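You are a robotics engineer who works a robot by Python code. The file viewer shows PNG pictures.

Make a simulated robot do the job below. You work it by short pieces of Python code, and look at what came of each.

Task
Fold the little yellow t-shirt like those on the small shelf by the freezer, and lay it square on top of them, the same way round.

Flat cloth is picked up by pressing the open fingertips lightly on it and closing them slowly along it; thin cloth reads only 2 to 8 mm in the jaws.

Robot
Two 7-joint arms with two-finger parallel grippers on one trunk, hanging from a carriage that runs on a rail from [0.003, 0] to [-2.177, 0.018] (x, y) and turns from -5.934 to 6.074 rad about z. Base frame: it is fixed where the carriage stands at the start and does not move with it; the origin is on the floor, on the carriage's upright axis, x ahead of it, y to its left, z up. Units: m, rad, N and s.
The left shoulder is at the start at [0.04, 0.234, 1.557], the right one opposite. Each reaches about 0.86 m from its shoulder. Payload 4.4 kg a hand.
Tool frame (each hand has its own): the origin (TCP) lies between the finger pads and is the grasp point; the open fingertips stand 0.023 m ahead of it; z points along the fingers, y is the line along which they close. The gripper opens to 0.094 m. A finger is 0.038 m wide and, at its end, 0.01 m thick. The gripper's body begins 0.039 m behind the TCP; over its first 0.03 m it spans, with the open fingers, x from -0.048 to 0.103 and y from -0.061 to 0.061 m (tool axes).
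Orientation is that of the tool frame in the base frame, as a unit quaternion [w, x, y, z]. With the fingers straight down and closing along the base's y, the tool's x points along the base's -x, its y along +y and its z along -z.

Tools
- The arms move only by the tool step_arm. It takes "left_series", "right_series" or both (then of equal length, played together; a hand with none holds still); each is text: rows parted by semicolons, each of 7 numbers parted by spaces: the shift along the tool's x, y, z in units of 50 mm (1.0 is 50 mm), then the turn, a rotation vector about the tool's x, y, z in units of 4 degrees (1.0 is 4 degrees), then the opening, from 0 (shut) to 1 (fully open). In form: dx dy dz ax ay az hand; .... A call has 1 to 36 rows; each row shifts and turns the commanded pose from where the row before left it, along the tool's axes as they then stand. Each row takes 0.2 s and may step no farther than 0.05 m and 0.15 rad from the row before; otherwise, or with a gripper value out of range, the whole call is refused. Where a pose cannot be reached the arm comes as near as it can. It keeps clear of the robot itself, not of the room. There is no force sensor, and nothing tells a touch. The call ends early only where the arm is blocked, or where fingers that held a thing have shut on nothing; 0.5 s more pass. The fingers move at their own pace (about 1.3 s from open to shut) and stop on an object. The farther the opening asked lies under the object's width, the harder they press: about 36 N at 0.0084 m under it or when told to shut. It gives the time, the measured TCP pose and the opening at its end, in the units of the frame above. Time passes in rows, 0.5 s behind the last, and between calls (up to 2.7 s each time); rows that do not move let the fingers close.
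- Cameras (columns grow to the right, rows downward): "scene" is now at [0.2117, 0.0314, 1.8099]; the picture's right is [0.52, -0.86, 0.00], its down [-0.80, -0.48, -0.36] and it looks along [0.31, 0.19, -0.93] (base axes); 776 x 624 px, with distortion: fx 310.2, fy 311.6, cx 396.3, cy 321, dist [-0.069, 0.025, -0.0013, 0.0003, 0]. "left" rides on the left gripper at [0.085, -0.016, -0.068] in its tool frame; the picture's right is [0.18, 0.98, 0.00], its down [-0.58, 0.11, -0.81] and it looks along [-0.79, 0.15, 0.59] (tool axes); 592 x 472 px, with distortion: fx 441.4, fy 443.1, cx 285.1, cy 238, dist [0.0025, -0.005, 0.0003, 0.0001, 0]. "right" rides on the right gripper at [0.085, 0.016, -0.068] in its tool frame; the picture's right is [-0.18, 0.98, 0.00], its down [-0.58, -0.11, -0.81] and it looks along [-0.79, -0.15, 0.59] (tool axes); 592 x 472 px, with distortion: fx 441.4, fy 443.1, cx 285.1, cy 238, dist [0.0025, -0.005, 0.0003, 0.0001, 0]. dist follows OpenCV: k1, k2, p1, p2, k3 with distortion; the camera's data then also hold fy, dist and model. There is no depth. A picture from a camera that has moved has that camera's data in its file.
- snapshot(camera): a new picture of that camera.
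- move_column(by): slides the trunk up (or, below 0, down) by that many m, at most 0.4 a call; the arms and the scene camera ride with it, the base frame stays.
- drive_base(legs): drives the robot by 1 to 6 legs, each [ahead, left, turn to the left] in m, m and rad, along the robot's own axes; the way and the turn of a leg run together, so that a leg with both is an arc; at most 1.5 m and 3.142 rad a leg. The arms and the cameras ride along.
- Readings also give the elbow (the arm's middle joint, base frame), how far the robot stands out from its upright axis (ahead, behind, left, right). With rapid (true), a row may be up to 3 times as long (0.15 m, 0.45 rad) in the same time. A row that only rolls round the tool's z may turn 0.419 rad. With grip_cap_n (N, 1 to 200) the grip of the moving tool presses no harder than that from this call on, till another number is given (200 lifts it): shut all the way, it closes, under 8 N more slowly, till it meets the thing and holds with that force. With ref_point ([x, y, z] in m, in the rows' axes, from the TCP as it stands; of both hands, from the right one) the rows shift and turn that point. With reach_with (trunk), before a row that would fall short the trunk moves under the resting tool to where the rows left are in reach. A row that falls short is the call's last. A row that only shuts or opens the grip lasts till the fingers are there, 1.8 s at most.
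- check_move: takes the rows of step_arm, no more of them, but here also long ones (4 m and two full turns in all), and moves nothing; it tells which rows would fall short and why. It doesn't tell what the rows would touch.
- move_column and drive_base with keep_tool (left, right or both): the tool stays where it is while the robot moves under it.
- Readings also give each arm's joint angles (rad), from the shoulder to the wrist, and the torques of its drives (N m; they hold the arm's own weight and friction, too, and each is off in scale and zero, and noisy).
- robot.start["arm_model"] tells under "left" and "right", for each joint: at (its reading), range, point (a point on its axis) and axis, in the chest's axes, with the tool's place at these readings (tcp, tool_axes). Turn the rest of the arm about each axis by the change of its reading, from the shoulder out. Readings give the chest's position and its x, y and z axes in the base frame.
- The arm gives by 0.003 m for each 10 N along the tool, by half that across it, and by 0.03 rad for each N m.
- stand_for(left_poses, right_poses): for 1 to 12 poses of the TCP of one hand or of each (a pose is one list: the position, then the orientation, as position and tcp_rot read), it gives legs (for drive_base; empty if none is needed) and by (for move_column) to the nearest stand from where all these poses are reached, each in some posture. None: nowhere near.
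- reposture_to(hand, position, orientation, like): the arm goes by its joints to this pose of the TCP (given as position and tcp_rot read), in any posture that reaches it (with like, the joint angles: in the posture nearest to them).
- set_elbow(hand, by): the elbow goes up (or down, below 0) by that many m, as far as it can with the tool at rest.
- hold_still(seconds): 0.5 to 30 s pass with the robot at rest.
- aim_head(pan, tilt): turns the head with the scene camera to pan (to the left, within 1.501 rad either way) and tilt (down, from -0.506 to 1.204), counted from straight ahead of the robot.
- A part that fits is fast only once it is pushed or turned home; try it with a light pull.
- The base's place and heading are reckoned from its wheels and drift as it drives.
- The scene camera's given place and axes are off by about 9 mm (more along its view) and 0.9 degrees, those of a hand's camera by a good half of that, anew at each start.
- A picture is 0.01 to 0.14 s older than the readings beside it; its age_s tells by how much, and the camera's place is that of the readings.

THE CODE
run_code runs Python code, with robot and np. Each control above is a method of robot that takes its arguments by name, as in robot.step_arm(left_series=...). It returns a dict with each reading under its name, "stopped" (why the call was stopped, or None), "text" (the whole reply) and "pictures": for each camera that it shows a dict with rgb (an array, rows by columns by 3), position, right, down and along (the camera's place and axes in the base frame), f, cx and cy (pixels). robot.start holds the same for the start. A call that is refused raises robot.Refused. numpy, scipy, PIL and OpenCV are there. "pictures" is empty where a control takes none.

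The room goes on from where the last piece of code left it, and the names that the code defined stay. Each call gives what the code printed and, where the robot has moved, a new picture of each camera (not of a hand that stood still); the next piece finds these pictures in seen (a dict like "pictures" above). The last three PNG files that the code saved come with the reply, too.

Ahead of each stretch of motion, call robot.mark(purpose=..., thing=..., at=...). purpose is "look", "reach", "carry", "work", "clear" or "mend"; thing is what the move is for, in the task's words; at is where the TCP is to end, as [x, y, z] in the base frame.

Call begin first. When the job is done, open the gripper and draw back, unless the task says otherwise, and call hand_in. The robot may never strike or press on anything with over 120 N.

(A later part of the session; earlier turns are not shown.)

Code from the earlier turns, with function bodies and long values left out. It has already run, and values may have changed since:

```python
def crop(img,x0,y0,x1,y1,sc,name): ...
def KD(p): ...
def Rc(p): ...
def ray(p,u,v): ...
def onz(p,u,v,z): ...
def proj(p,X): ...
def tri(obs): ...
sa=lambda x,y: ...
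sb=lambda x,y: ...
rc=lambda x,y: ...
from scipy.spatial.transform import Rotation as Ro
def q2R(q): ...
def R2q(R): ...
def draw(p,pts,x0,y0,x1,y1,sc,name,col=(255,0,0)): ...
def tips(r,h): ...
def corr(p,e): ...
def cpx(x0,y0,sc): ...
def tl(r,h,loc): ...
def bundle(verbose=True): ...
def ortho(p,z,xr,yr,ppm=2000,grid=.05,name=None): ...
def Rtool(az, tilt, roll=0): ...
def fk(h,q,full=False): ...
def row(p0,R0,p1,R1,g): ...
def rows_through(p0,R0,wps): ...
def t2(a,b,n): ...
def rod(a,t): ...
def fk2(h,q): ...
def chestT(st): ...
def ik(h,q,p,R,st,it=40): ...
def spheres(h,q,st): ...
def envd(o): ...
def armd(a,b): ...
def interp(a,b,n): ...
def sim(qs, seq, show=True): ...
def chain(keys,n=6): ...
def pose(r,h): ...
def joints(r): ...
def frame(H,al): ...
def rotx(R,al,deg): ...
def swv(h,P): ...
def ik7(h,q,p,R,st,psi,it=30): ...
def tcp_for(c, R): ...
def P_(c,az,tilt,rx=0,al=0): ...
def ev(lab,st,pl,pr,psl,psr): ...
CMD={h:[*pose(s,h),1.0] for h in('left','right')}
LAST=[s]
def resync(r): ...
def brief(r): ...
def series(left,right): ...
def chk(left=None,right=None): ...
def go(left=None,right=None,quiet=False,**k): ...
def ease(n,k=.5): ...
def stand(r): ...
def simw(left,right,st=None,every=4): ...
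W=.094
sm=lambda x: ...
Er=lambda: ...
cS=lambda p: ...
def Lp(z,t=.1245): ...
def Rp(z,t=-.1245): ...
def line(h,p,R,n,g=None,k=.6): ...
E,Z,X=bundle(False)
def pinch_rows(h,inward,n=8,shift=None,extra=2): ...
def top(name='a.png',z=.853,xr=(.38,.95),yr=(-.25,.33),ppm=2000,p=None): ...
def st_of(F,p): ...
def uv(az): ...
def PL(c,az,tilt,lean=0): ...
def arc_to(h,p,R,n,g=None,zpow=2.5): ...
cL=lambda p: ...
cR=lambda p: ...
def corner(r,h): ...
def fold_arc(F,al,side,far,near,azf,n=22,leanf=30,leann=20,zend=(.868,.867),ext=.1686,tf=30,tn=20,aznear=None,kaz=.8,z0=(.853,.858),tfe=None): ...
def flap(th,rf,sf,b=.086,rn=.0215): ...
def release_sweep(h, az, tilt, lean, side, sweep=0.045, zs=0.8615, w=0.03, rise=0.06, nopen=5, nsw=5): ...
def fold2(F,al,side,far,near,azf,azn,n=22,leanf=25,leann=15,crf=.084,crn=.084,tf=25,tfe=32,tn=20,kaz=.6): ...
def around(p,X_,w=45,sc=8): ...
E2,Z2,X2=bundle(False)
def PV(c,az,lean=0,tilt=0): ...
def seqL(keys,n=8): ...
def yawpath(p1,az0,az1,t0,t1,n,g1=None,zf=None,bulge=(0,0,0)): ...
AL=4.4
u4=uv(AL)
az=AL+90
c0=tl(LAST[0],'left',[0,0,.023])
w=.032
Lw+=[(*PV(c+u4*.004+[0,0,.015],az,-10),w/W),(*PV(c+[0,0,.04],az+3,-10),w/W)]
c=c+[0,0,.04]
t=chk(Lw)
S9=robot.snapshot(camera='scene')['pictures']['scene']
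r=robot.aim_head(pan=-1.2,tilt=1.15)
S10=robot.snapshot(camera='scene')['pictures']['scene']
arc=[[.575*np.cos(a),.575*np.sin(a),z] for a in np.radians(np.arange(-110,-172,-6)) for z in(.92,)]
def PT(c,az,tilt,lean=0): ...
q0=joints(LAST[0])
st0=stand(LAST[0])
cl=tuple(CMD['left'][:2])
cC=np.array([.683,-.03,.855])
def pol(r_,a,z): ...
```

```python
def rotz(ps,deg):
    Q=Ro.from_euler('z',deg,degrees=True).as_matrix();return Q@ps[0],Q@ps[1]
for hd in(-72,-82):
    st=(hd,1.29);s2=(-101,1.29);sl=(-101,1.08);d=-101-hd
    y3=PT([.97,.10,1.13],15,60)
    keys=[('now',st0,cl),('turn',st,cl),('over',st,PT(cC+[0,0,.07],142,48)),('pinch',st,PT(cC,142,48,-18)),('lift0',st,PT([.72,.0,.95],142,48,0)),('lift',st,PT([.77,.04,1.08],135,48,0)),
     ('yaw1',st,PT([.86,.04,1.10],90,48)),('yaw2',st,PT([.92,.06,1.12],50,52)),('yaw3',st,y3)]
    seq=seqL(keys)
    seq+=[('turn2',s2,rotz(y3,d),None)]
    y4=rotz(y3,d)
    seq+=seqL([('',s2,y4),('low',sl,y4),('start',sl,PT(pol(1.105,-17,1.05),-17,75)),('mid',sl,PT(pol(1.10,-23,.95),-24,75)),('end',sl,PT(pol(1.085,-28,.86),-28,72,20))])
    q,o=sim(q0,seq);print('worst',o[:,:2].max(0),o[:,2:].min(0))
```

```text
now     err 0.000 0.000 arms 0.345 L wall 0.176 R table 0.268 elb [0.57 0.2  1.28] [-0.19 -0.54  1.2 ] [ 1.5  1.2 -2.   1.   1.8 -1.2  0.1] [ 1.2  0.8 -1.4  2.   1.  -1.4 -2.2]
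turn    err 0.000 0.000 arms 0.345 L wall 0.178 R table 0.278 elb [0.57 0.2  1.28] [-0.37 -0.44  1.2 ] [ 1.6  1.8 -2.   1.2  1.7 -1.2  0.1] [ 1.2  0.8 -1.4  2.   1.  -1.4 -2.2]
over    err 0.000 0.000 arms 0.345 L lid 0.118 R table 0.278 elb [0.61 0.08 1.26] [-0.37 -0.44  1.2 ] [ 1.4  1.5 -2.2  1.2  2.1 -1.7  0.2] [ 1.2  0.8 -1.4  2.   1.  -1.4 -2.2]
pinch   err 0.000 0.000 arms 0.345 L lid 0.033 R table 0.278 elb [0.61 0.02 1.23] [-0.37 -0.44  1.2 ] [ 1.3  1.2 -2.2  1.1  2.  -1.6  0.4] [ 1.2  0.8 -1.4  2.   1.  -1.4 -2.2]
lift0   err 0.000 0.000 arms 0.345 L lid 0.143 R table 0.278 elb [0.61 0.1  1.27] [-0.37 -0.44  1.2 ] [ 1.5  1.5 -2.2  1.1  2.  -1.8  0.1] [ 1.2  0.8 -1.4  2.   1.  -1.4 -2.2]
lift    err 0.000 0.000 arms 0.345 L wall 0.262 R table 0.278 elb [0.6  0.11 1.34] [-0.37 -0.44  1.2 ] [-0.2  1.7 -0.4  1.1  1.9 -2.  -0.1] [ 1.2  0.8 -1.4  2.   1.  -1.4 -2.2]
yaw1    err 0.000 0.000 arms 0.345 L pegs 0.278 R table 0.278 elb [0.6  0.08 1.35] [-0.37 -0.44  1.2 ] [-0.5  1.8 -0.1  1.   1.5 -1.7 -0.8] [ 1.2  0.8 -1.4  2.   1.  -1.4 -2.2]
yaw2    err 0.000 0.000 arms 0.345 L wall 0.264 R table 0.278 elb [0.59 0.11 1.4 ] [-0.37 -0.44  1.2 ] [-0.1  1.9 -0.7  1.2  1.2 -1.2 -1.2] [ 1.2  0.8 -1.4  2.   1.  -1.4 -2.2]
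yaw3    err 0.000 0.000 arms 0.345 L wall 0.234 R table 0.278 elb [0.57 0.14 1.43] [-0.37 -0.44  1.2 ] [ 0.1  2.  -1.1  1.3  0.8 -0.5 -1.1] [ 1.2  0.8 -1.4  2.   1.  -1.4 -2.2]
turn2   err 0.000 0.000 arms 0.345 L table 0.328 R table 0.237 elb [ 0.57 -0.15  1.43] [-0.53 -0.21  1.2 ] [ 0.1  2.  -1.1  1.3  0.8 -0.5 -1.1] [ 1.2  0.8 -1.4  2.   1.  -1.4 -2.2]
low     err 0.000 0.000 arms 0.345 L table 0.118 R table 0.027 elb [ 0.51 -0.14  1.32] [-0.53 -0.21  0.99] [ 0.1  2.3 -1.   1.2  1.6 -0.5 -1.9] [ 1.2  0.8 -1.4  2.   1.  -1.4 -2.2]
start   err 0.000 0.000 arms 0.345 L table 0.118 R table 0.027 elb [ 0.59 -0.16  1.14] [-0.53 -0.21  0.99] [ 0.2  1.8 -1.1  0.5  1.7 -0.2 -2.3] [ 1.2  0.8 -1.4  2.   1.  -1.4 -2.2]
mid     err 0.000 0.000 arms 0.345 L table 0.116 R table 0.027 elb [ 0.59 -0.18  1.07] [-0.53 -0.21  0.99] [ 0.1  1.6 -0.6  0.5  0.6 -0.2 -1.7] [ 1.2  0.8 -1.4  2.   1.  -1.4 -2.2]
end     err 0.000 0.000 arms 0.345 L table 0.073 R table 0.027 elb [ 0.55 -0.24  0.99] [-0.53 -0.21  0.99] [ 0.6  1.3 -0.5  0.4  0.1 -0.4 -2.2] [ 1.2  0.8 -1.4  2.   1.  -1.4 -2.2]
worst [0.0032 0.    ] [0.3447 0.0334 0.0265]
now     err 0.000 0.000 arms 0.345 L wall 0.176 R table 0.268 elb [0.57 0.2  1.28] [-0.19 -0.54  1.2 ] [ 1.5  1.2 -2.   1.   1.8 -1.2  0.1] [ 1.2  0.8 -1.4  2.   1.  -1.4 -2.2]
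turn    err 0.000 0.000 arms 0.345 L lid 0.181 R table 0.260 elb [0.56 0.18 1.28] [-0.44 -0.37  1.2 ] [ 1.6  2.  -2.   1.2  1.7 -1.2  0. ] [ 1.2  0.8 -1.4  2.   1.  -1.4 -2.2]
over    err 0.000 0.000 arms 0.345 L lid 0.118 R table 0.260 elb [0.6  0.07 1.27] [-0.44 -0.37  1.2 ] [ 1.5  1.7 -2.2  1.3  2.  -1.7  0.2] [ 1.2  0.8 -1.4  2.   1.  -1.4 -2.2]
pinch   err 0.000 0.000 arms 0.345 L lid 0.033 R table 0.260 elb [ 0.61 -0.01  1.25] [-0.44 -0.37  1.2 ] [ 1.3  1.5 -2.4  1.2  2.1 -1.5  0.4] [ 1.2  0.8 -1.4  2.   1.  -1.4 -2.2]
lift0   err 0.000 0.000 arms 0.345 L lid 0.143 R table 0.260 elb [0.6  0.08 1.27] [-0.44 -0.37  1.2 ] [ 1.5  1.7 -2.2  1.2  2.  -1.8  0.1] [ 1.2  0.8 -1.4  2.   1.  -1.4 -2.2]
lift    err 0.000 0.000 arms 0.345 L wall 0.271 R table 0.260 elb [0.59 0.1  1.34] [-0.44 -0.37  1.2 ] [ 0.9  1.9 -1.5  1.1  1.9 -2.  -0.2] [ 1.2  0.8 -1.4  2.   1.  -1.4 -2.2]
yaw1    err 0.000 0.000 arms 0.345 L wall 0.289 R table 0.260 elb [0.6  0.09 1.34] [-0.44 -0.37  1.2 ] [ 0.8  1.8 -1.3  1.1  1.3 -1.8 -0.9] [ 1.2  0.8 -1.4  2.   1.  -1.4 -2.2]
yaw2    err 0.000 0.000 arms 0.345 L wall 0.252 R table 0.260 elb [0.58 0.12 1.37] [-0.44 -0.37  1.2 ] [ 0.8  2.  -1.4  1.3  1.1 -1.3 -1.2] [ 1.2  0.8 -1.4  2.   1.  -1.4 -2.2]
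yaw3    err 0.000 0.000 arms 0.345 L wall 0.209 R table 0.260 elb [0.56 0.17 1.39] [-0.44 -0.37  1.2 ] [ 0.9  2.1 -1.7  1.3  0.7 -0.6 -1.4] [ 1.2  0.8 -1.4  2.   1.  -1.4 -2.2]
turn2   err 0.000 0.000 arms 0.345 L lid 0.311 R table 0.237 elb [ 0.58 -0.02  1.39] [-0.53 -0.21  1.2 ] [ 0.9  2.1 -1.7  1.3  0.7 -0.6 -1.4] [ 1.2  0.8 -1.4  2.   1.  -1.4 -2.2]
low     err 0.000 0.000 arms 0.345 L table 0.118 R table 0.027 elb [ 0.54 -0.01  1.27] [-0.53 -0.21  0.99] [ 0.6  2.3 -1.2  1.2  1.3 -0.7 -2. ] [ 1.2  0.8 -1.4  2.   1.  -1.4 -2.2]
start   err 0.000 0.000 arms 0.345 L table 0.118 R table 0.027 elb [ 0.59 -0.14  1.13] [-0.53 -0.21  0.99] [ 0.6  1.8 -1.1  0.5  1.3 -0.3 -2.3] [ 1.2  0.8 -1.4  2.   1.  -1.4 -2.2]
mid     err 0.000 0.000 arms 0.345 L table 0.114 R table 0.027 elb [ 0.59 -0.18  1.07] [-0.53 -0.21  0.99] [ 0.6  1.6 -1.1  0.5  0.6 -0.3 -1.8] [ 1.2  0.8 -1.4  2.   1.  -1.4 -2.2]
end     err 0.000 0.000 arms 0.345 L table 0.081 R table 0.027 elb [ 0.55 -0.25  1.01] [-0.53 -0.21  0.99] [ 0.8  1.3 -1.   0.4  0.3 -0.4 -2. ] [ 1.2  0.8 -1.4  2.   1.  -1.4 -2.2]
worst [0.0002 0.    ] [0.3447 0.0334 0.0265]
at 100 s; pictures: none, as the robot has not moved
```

```python
robot.mark(purpose="reach",thing="folded yellow t-shirt (corner at the fold)",at=[.69,-.035,.88])
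r=robot.drive_base(legs=[[0,0,float(np.radians(-30))]],keep_tool='left');LAST[0]=r;resync(r);brief(r)
S11=robot.snapshot(camera='scene')['pictures']['scene']
arc=[[.575*np.cos(a),.575*np.sin(a),z] for a in np.radians(np.arange(-140,-166,-6)) for z in(.92,1.2)]
draw(cS(S11),arc,0,0,776,624,2,'a.png')
```

```text
t 105.1 stopped None base [-0.0009, 0.0013, -1.437] chest [-0.0001, -0.0, 1.2915]
left [0.8305 0.0309 0.9984] dev mm [0. 0. 0.] deg 0.00 w 0.0518 elb [0.563, 0.18, 1.276] 
   q [1.592, 2.033, -1.986, 1.229, 1.705, -1.194, 0.035] tau [-4.96, -0.51, 10.34, -1.57, 0.09, -0.07, -0.05]
right [-0.1075 -0.5303  1.0435] dev mm [0. 0. 0.] deg 0.00 w 0.0426 elb [-0.438, -0.369, 1.2] 
   q [1.22, 0.808, -1.415, 2.012, 1.026, -1.37, -2.182] tau [20.11, 4.0, 7.05, 2.13, -0.77, 0.07, 0.22]
at 105 s; pictures: scene, right, a.png
```

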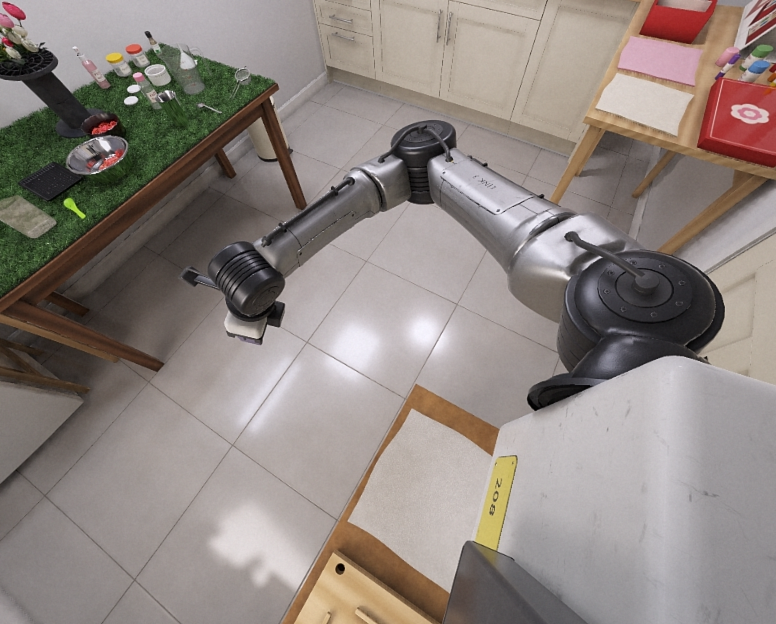

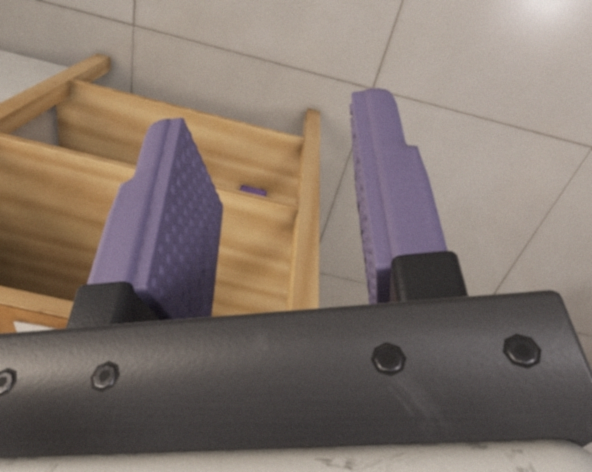

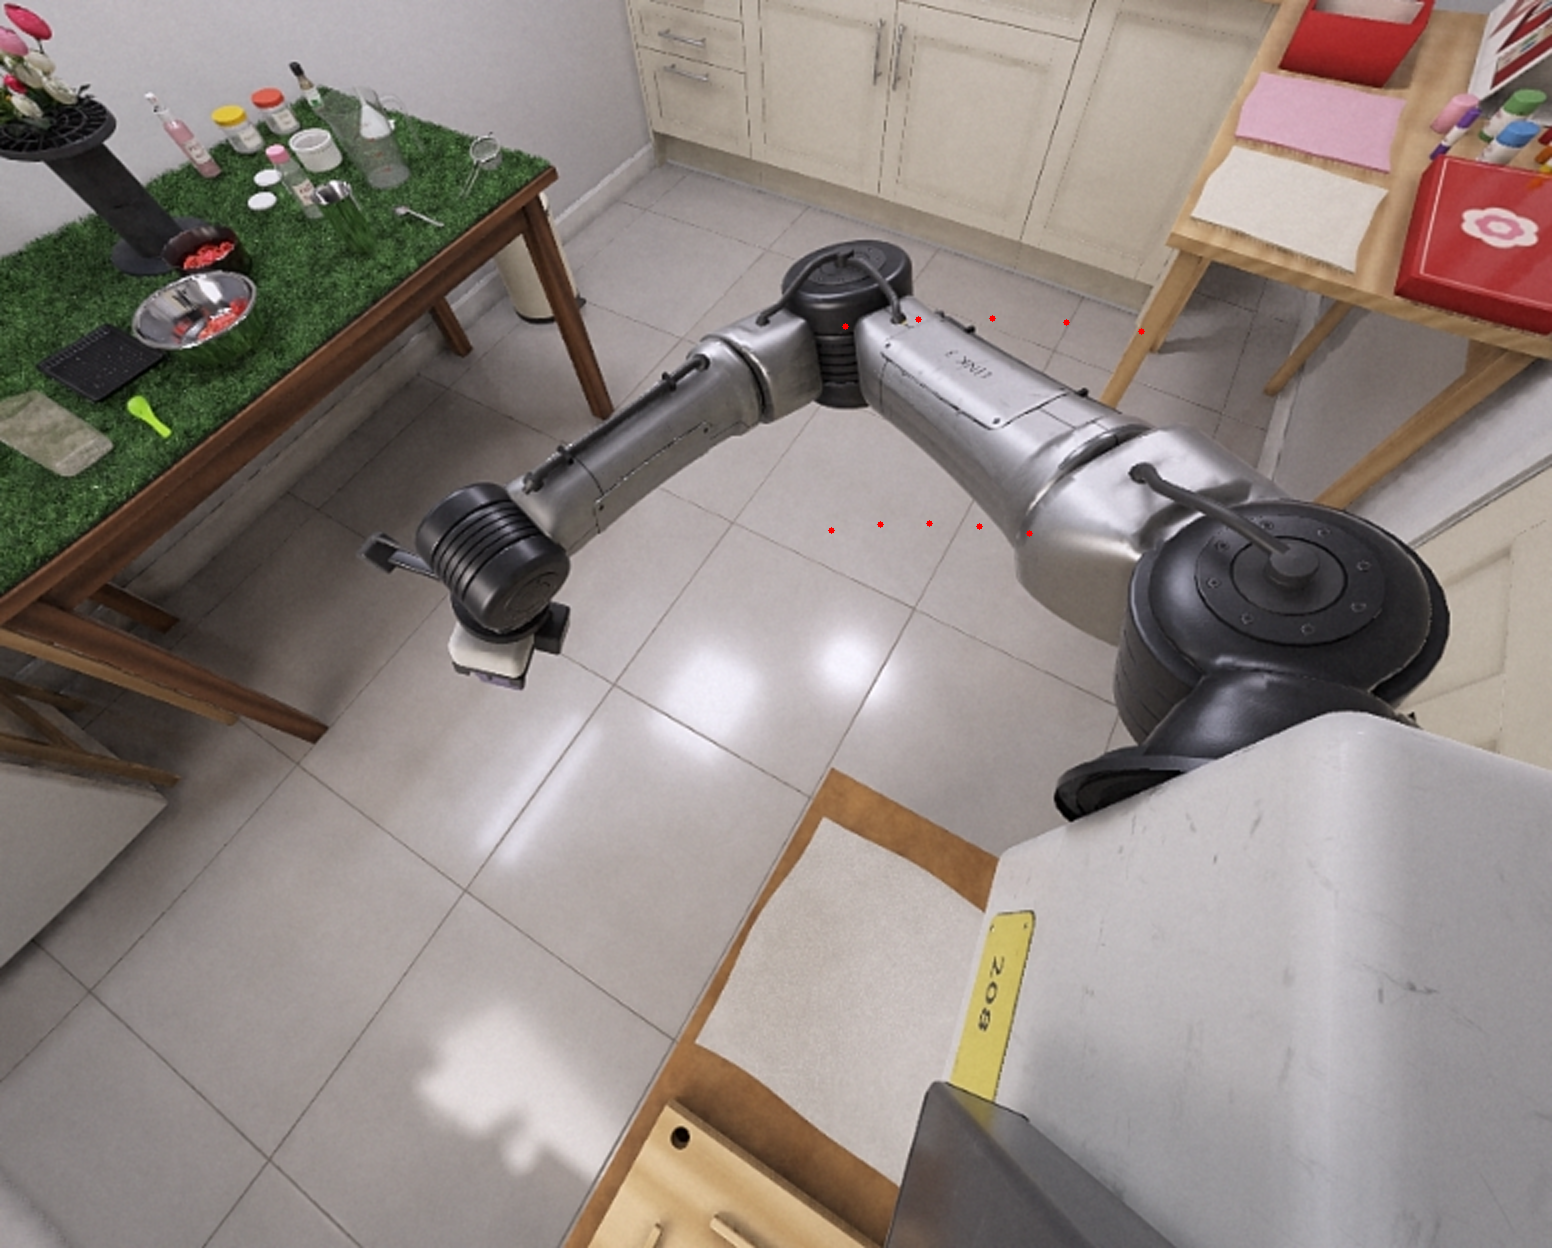

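```python
print('back table corner',onz(cS(S11),585,120,.75),onz(cS(S11),585,120,.9))
r=robot.aim_head(pan=1.35,tilt=1.05);LAST[0]=r
S12=top('a.png',z=.86,xr=(.58,.95),yr=(-.2,.22),ppm=2600)
ortho(cS(S12),.829,(.87,1.18),(-.62,-.30),2600,name='b.png')
print(proj(cS(S12),[X['spot'],X['spot2'],X2['flower'],X['hole1'],X['hole2']]))
```

```text
back table corner [-1.5392 -0.1334  0.75  ] [-1.2544 -0.1443  0.9   ]
[[369.5266 246.7484]
 [382.9303 198.0292]
 [467.0568 194.8642]
 [297.0758 383.9338]
 [406.4631 376.1941]]
at 108 s; pictures: scene, a.png, b.png
```

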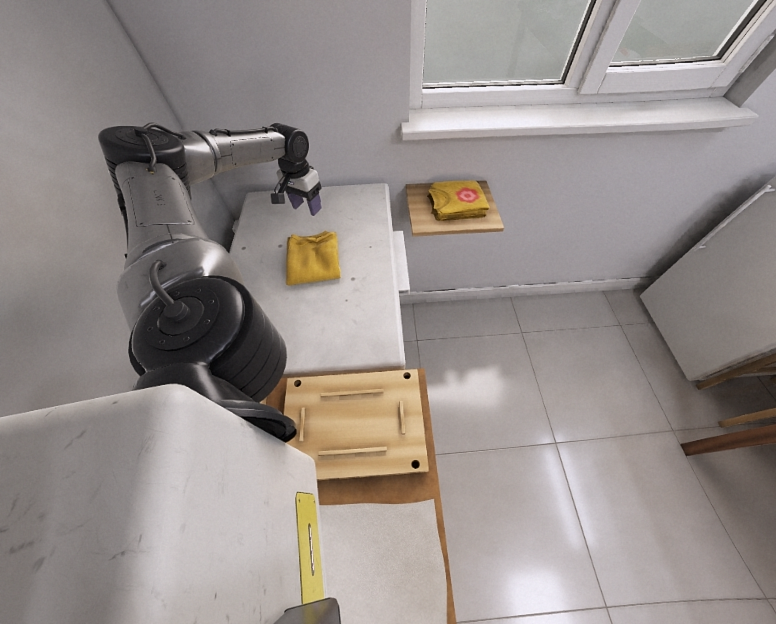

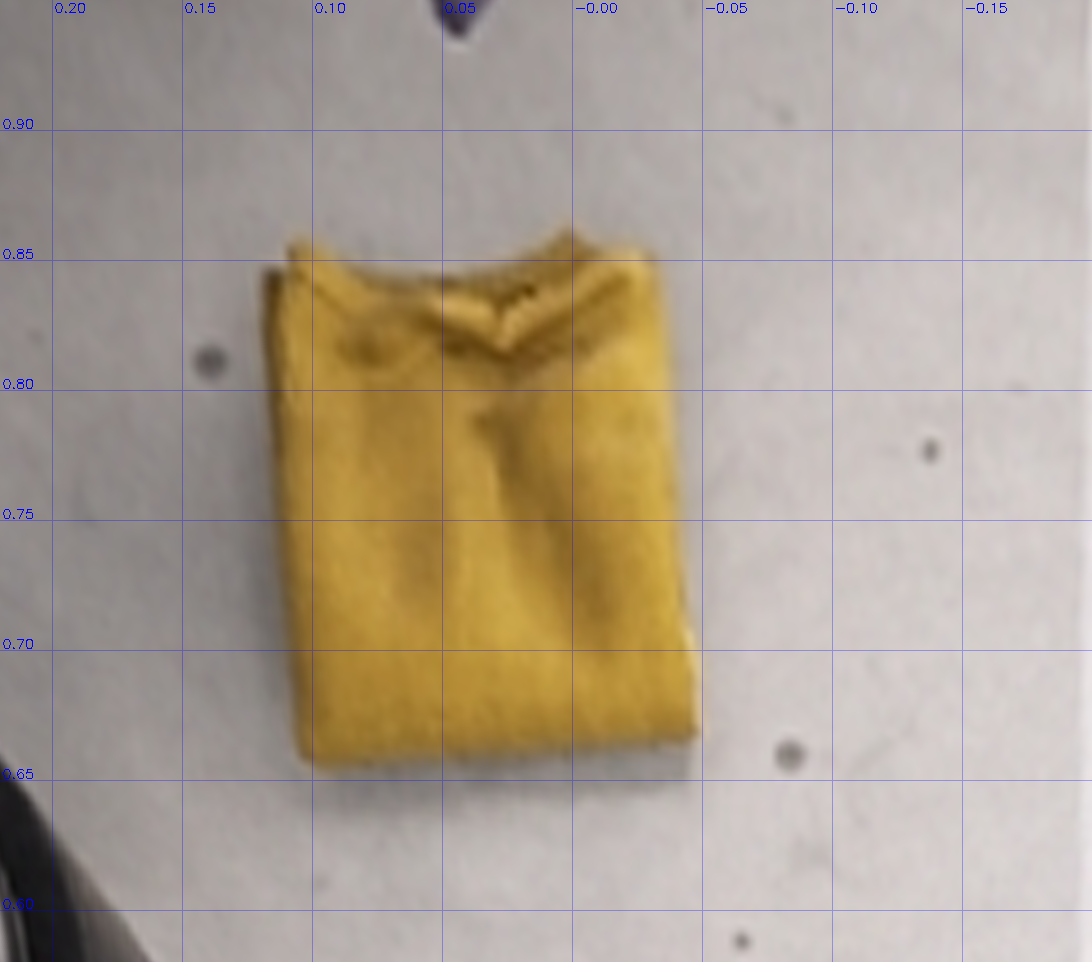

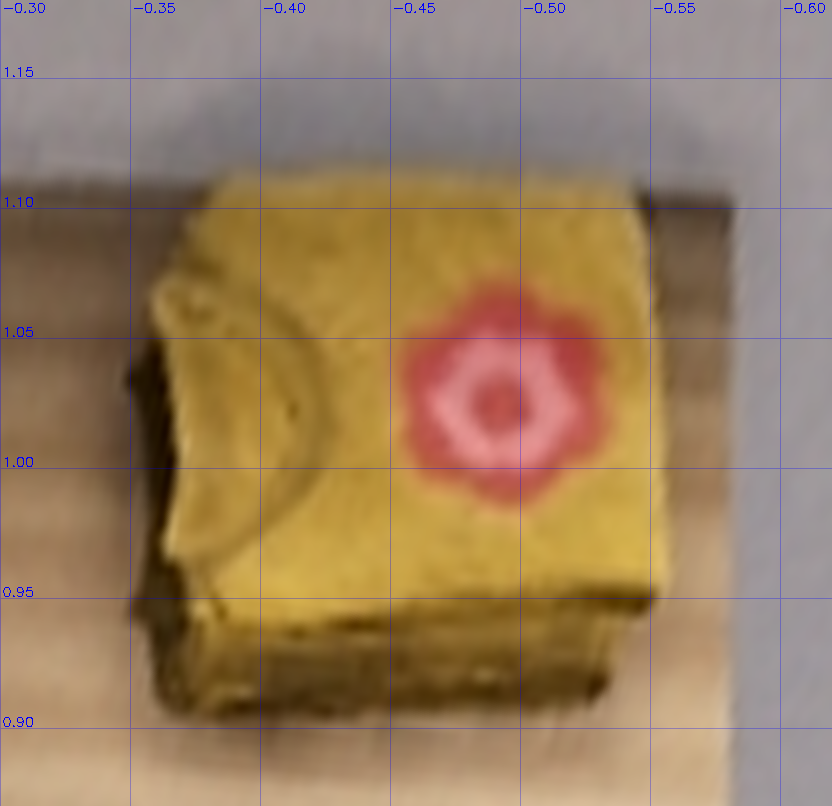

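```python
AZ=140;dd=uv(AZ-90);cor=np.array([.663,-.047,0])
cC=cor+dd*.025
Lw=arc_to('left',*PT(cC+[0,0,.892],AZ,48,-13),12,g=.064/W,zpow=2.2)
simw(Lw,None,every=4);t=chk(Lw)
if 'every row' in t:
    r=go(Lw);Lh=robot.snapshot(camera='left')['pictures']['left']
    ortho(cL(Lh),.862,(.60,.78),(-.12,.08),4500,grid=.02,name='a.png')
```

```text
0       err 0.000 0.000 arms 0.345 L lid 0.181 R table 0.260 elb [0.56 0.18 1.28] [-0.44 -0.37  1.2 ] [ 1.6  2.  -2.   1.2  1.7 -1.2  0.1] [ 1.2  0.8 -1.4  2.   1.  -1.4 -2.2]
4       err 0.000 0.000 arms 0.345 L lid 0.165 R table 0.260 elb [0.58 0.15 1.29] [-0.44 -0.37  1.2 ] [ 1.5  1.9 -2.   1.3  1.7 -1.4  0.2] [ 1.2  0.8 -1.4  2.   1.  -1.4 -2.2]
8       err 0.000 0.000 arms 0.345 L lid 0.110 R table 0.260 elb [0.6  0.08 1.28] [-0.44 -0.37  1.2 ] [ 1.4  1.7 -2.2  1.4  1.8 -1.6  0.3] [ 1.2  0.8 -1.4  2.   1.  -1.4 -2.2]
11      err 0.000 0.000 arms 0.345 L lid 0.075 R table 0.260 elb [0.61 0.03 1.27] [-0.44 -0.37  1.2 ] [ 1.4  1.6 -2.3  1.3  2.  -1.6  0.4] [ 1.2  0.8 -1.4  2.   1.  -1.4 -2.2]
worst [0.0001 0.    ] [0.3447 0.075  0.2602]
check: every row is in reach
t 110.8 stopped None base [-0.0008, 0.0013, -1.437] chest [0.0, -0.0, 1.2915]
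left [ 0.6783 -0.0357  0.9208] dev mm [0.1 0.  0. ] deg 0.25 w 0.065 elb [0.61, 0.033, 1.269] 
   q [1.29, 1.593, -2.208, 1.309, 1.974, -1.557, 0.361] tau [4.9, 4.88, 6.54, -1.97, 0.12, -0.76, 0.02]
right [-0.1072 -0.5303  1.0435] dev mm [0.3 0.  0. ] deg 0.00 w 0.0426 elb [-0.437, -0.369, 1.2] 
   q [1.222, 0.808, -1.415, 2.012, 1.026, -1.37, -2.182] tau [19.5, 4.65, 7.06, 1.58, -0.77, 0.14, 0.24]
at 111 s; pictures: scene, left, a.png
```

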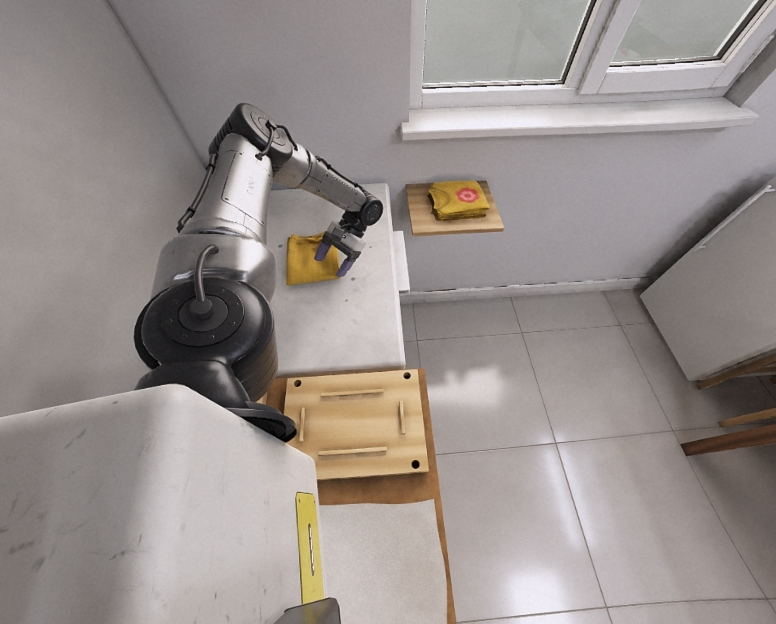

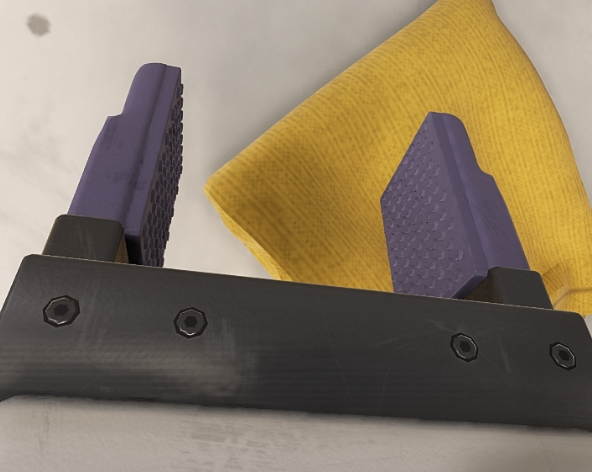

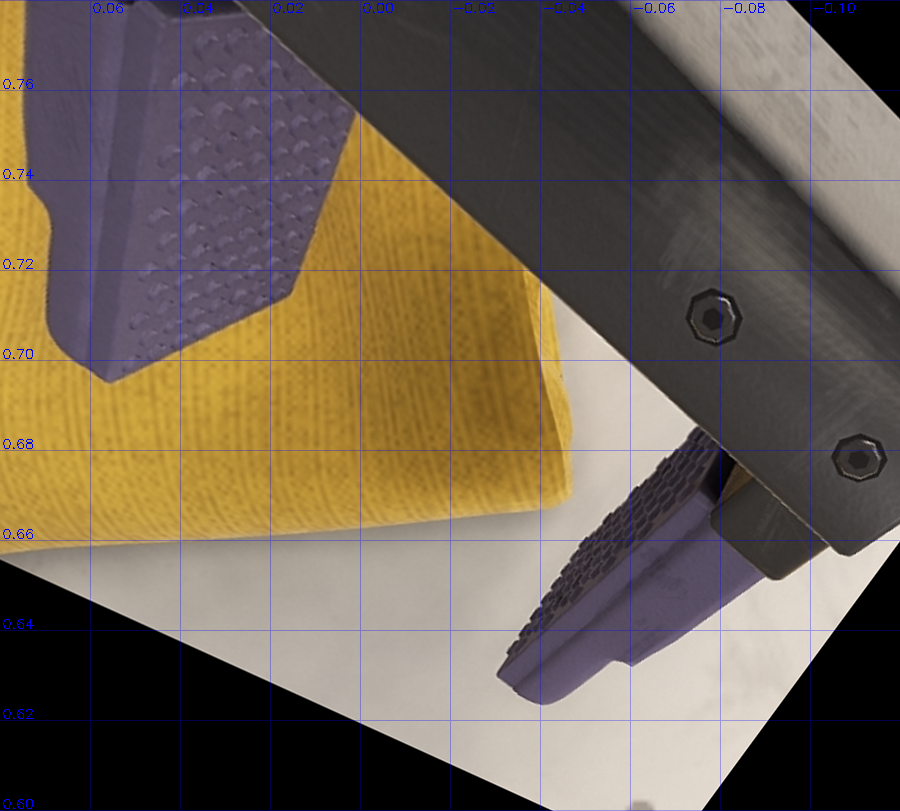

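```python
cor=np.array([.668,-.046,0]);w0=.060
cC=cor+dd*(w0/2*np.cos(np.radians(13))-.004)
r=go(line('left',*PT(cC+[0,0,.856],AZ,48,-13),5,g=w0/W))
```

```text
t 112.3 stopped None base [-0.0009, 0.0013, -1.437] chest [0.0, -0.0002, 1.2917]
left [ 0.6833 -0.0356  0.8867] dev mm [-0.  -1.   1.9] deg 0.72 w 0.0591 elb [0.611, -0.002, 1.252] 
   q [1.185, 1.484, -2.264, 1.187, 2.101, -1.459, 0.264] tau [4.3, 6.31, 3.25, -4.93, -0.56, 0.83, 0.22]
right [-0.1073 -0.5306  1.0434] dev mm [ 0.2 -0.3 -0.1] deg 0.00 w 0.0426 elb [-0.438, -0.369, 1.2] 
   q [1.22, 0.808, -1.415, 2.012, 1.026, -1.368, -2.182] tau [19.26, 4.18, 7.07, 1.33, -0.74, 0.11, 0.19]
at 112 s; pictures: scene, left
```

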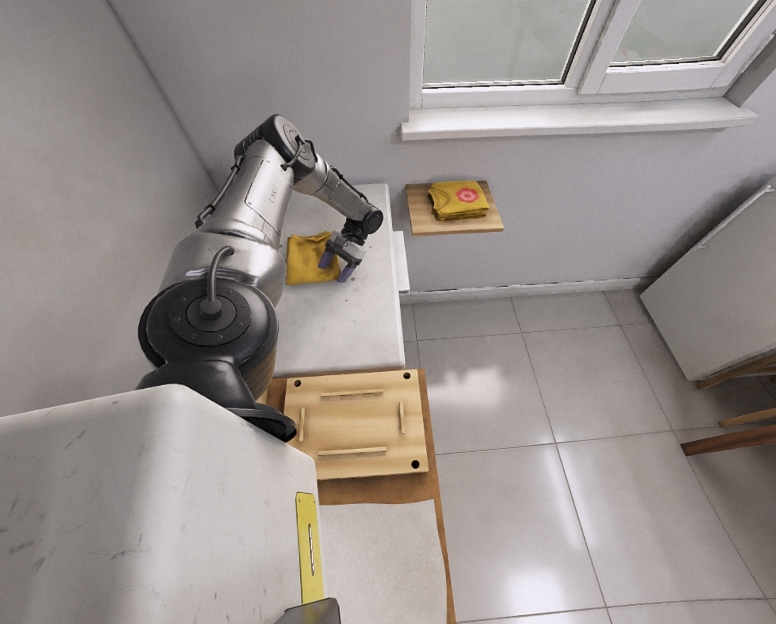

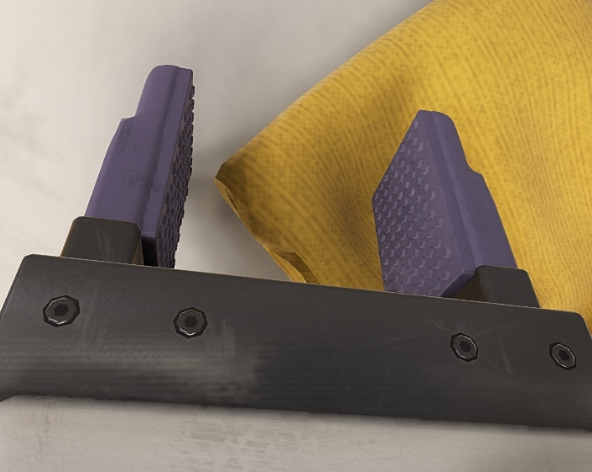

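```python
cin=cC+dd*(w0/2*np.cos(np.radians(13)));Lw=[]
n=12
for i in range(1,n+3):
    wa=max(.016,w0*(1-max(0,i-1)/n));ln=np.interp(wa,[.016,.03,.055,.06],[19,17,11,12])
    c=cin-dd*wa/2*np.cos(np.radians(ln));c[2]=np.interp(wa,[.016,.03,.06],[.8545,.851,.8495])+wa/2*np.sin(np.radians(ln))
    Lw.append((*PT(c,AZ,48,-ln),max(0,w0*(1-i/n))/W))
r=go(Lw)
p=robot.snapshot(camera='scene')['pictures']['scene'];crop(p['rgb'],270,200,390,300,9,'a.png')
```

```text
t 115.9 stopped None base [-0.0009, 0.0013, -1.437] chest [0.0002, -0.0, 1.2914]
left [ 0.6965 -0.02    0.8853] dev mm [1.2 0.2 0.3] deg 0.20 w 0.007 elb [0.611, -0.0, 1.247] 
   q [1.052, 1.482, -2.14, 1.161, 2.025, -1.473, 0.337] tau [6.42, 7.78, 4.33, -3.22, 0.05, -0.46, -0.07]
right [-0.1071 -0.5303  1.0435] dev mm [0.4 0.  0. ] deg 0.00 w 0.0426 elb [-0.437, -0.369, 1.2] 
   q [1.222, 0.808, -1.415, 2.012, 1.026, -1.37, -2.182] tau [19.57, 4.37, 7.02, 1.72, -0.74, 0.13, 0.22]
at 116 s; pictures: scene, left, a.png
```

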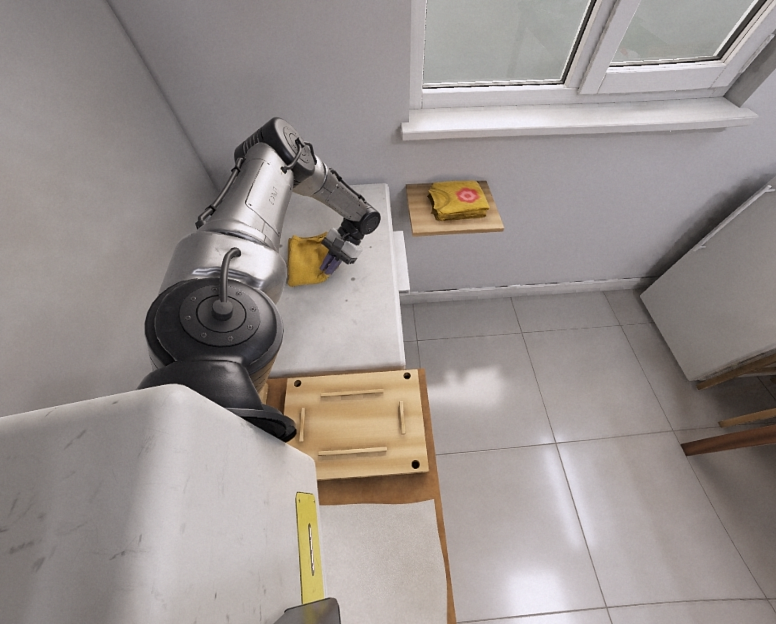

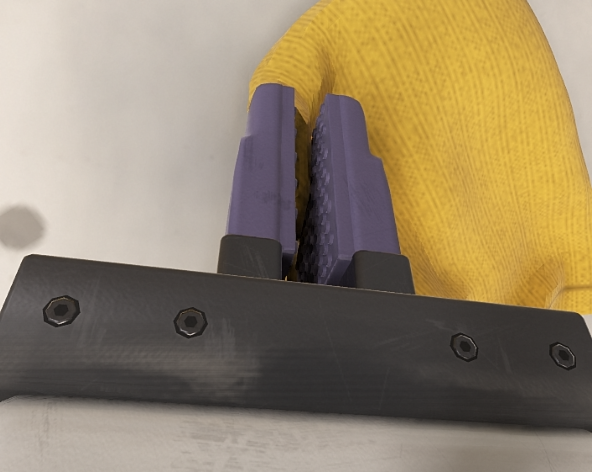

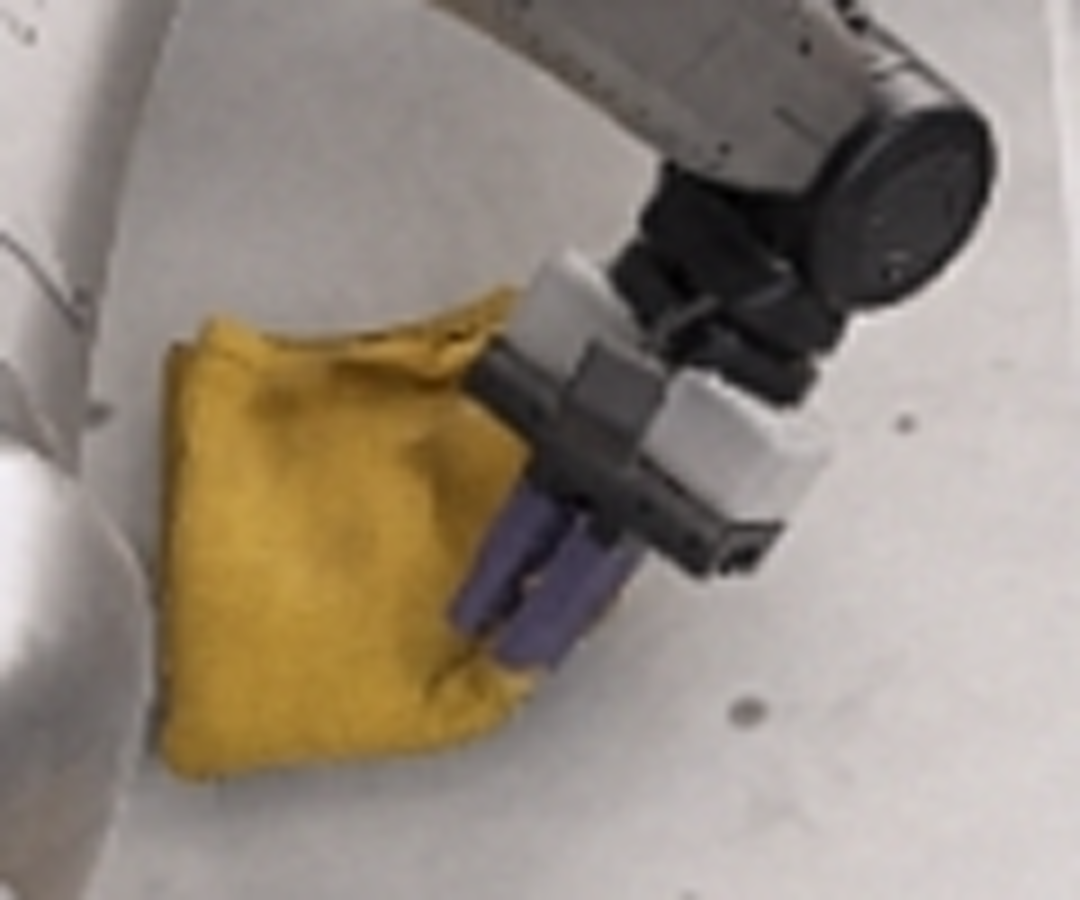

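```python
R0=CMD['left'][1];c0=CMD['left'][0]+R0@np.array([-.019,0,.023]);print(c0)
c1=np.array([.775,.025,1.085]);Lw=[]
for f in ease(16,.7):
    c=c0+(c1-c0)*np.array([f**1.5,f**1.5,f]);Lw.append((*PT(c,AZ-24*f**3,48,-19*(1-sm(f*1.5))),0.))
simw(Lw,None,every=5);t=chk(Lw)
robot.mark(purpose="carry",thing="folded yellow t-shirt",at=[.955,-.505,.87])
if 'every row' in t:
    r=go(Lw);p=robot.snapshot(camera='scene')['pictures']['scene'];crop(p['rgb'],240,150,400,300,7,'a.png')
```

```text
[ 0.6981 -0.0101  0.8571]
0       err 0.000 0.000 arms 0.345 L lid 0.040 R table 0.260 elb [0.61 0.   1.25] [-0.44 -0.37  1.2 ] [ 1.1  1.5 -2.1  1.2  2.  -1.5  0.3] [ 1.2  0.8 -1.4  2.   1.  -1.4 -2.2]
5       err 0.000 0.000 arms 0.345 L lid 0.118 R table 0.260 elb [0.61 0.06 1.28] [-0.44 -0.37  1.2 ] [ 1.2  1.7 -2.   1.2  1.9 -1.7  0.2] [ 1.2  0.8 -1.4  2.   1.  -1.4 -2.2]
10      err 0.000 0.000 arms 0.345 L lid 0.221 R table 0.260 elb [0.6  0.1  1.31] [-0.44 -0.37  1.2 ] [ 1.2  1.8 -1.8  1.2  1.8 -1.9 -0.1] [ 1.2  0.8 -1.4  2.   1.  -1.4 -2.2]
15      err 0.000 0.000 arms 0.345 L wall 0.267 R table 0.260 elb [0.59 0.11 1.33] [-0.44 -0.37  1.2 ] [ 1.   1.9 -1.5  1.3  1.6 -2.  -0.3] [ 1.2  0.8 -1.4  2.   1.  -1.4 -2.2]
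worst [0.0002 0.    ] [0.3447 0.0404 0.2601]
check: every row is in reach
t 119.6 stopped None base [-0.0009, 0.0013, -1.437] chest [-0.0001, -0.0001, 1.292]
left [0.7774 0.0202 1.1144] dev mm [ 0.5 -0.9 -0.1] deg 0.29 w 0.0067 elb [0.593, 0.1, 1.347] 
   q [0.867, 1.868, -1.417, 1.265, 1.665, -1.937, -0.335] tau [1.14, 12.22, 9.01, -2.68, -0.26, -0.73, -0.16]
right [-0.1073 -0.5305  1.0437] dev mm [ 0.2 -0.2  0.2] deg 0.00 w 0.0426 elb [-0.437, -0.369, 1.2] 
   q [1.22, 0.808, -1.415, 2.012, 1.026, -1.368, -2.182] tau [19.22, 4.26, 6.91, 1.46, -0.82, 0.16, 0.22]
at 120 s; pictures: scene, left, a.png
```

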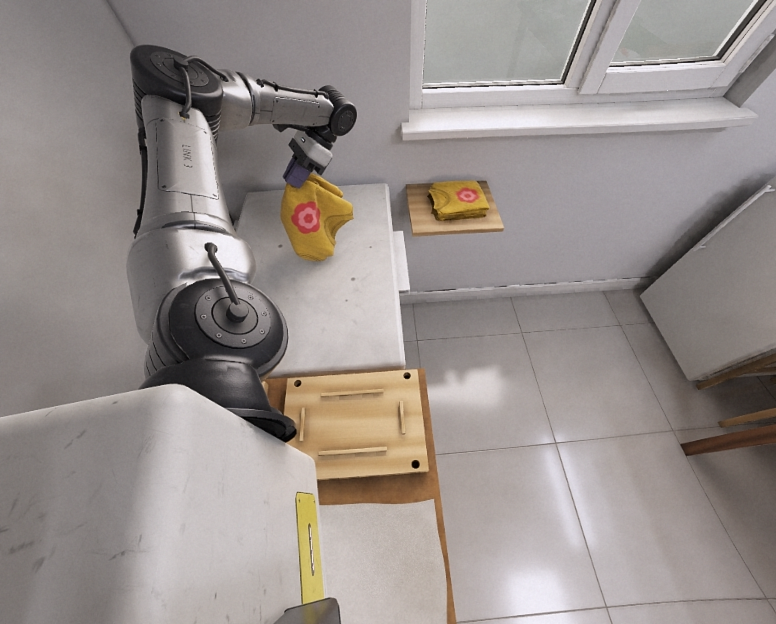

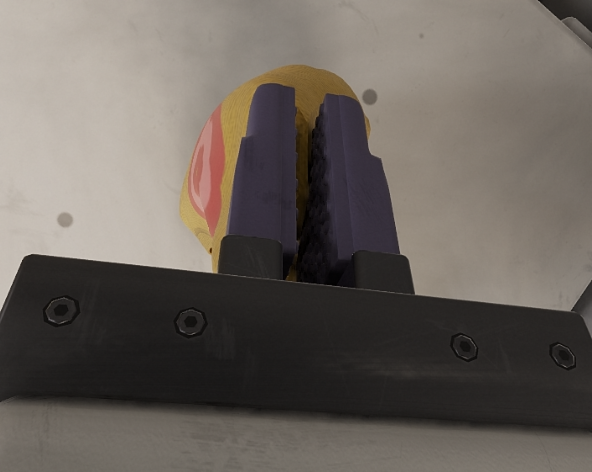

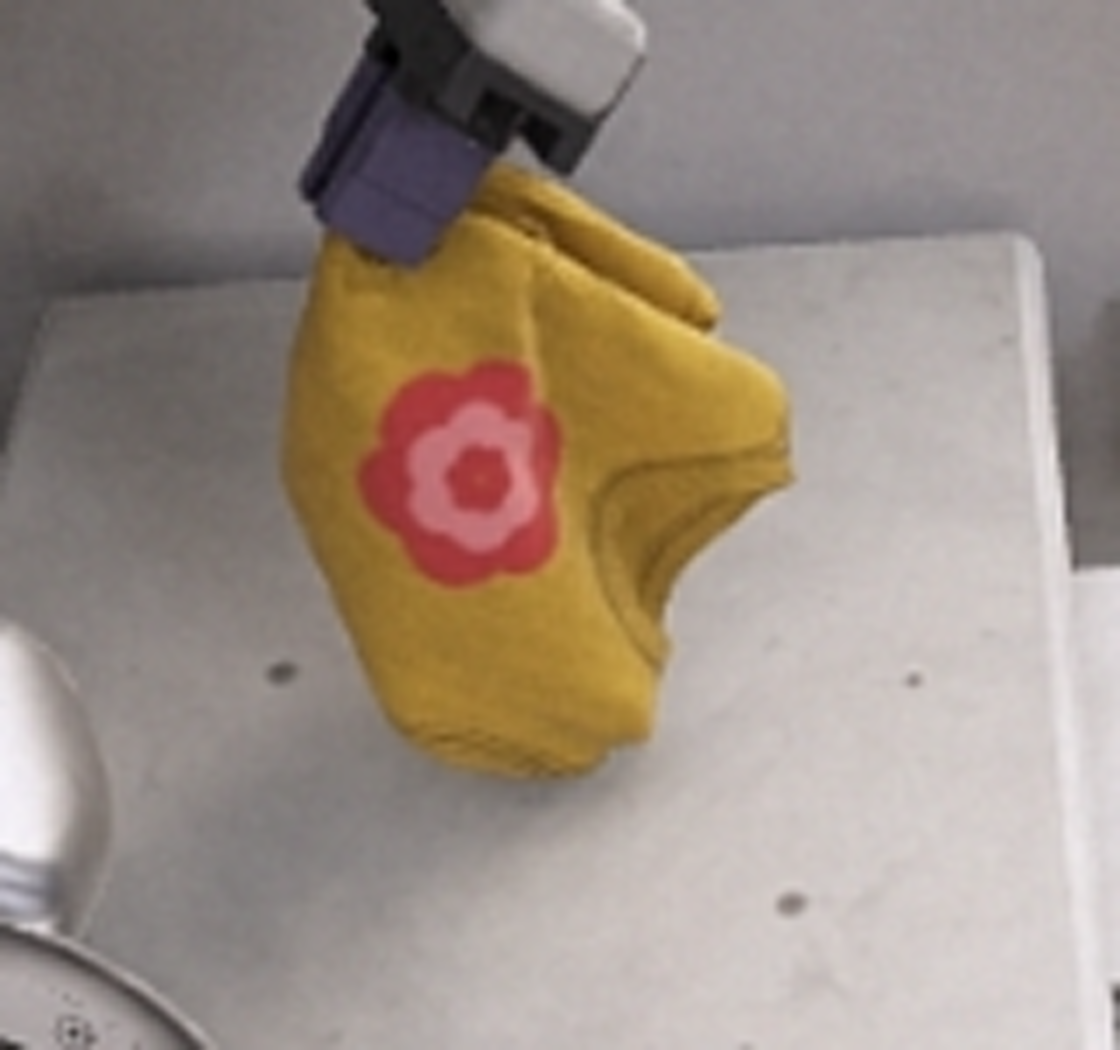

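```python
Sx=cS(seen['scene']);Lx=cL(seen['left']);c7=cpx(240,150,7)
rr=LAST[0];cc=corner(rr,'left');hd_=uv(116);lf_=uv(206)
def loc(P): d=P-cc;return np.round([d@hd_,d@lf_,d[2]],3)
Xf,e=tri([(Sx,*c7(478,478)),(Lx,200,178)]);print('flower',Xf,loc(Xf),e)
for n,a in(('flower',(478,478)),('nearSh',(785,400)),('nearNk',(793,483)),('farNk',(665,660)),('farSh',(645,738)),('bottom',(540,778)),('bulge',(385,710)),('sil',(282,460)),('hemNear',(715,320)),('neckLow',(598,520))):
    o,d=ray(Sx,*c7(*a));print(n,[loc(o+d*((cc+lf_*off-o)@lf_)/(d@lf_)).tolist() for off in(-.02,0,.02)])
crop(seen['left']['rgb'],150,40,420,290,4,'a.png')
p=robot.snapshot(camera='scene')['pictures']['scene'];crop(p['rgb'],260,160,370,275,9,'b.png')
```

```text
flower [0.748  0.0106 1.0086] [-0.     0.031 -0.076] [0.0001852891304303424, 0.00018528913043036347]
flower [[-0.009, -0.02, -0.118], [-0.006, 0.0, -0.101], [-0.002, 0.02, -0.085]]
nearSh [[-0.142, -0.02, -0.138], [-0.134, 0.0, -0.121], [-0.127, 0.02, -0.104]]
nearNk [[-0.139, -0.02, -0.181], [-0.132, 0.0, -0.163], [-0.125, 0.02, -0.145]]
farNk [[-0.065, -0.02, -0.247], [-0.06, 0.0, -0.227], [-0.055, 0.02, -0.207]]
farSh [[-0.047, -0.02, -0.287], [-0.042, 0.0, -0.266], [-0.037, 0.02, -0.245]]
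bottom [[0.005, -0.02, -0.284], [0.009, 0.0, -0.263], [0.012, 0.02, -0.242]]
bulge [[0.058, -0.02, -0.21], [0.06, 0.0, -0.191], [0.062, 0.02, -0.172]]
sil [[0.059, -0.02, -0.077], [0.06, 0.0, -0.062], [0.062, 0.02, -0.047]]
hemNear [[-0.118, -0.02, -0.089], [-0.111, 0.0, -0.074], [-0.105, 0.02, -0.058]]
neckLow [[-0.052, -0.02, -0.16], [-0.047, -0.0, -0.142], [-0.042, 0.02, -0.125]]
at 122 s; pictures: a.png, b.png
```

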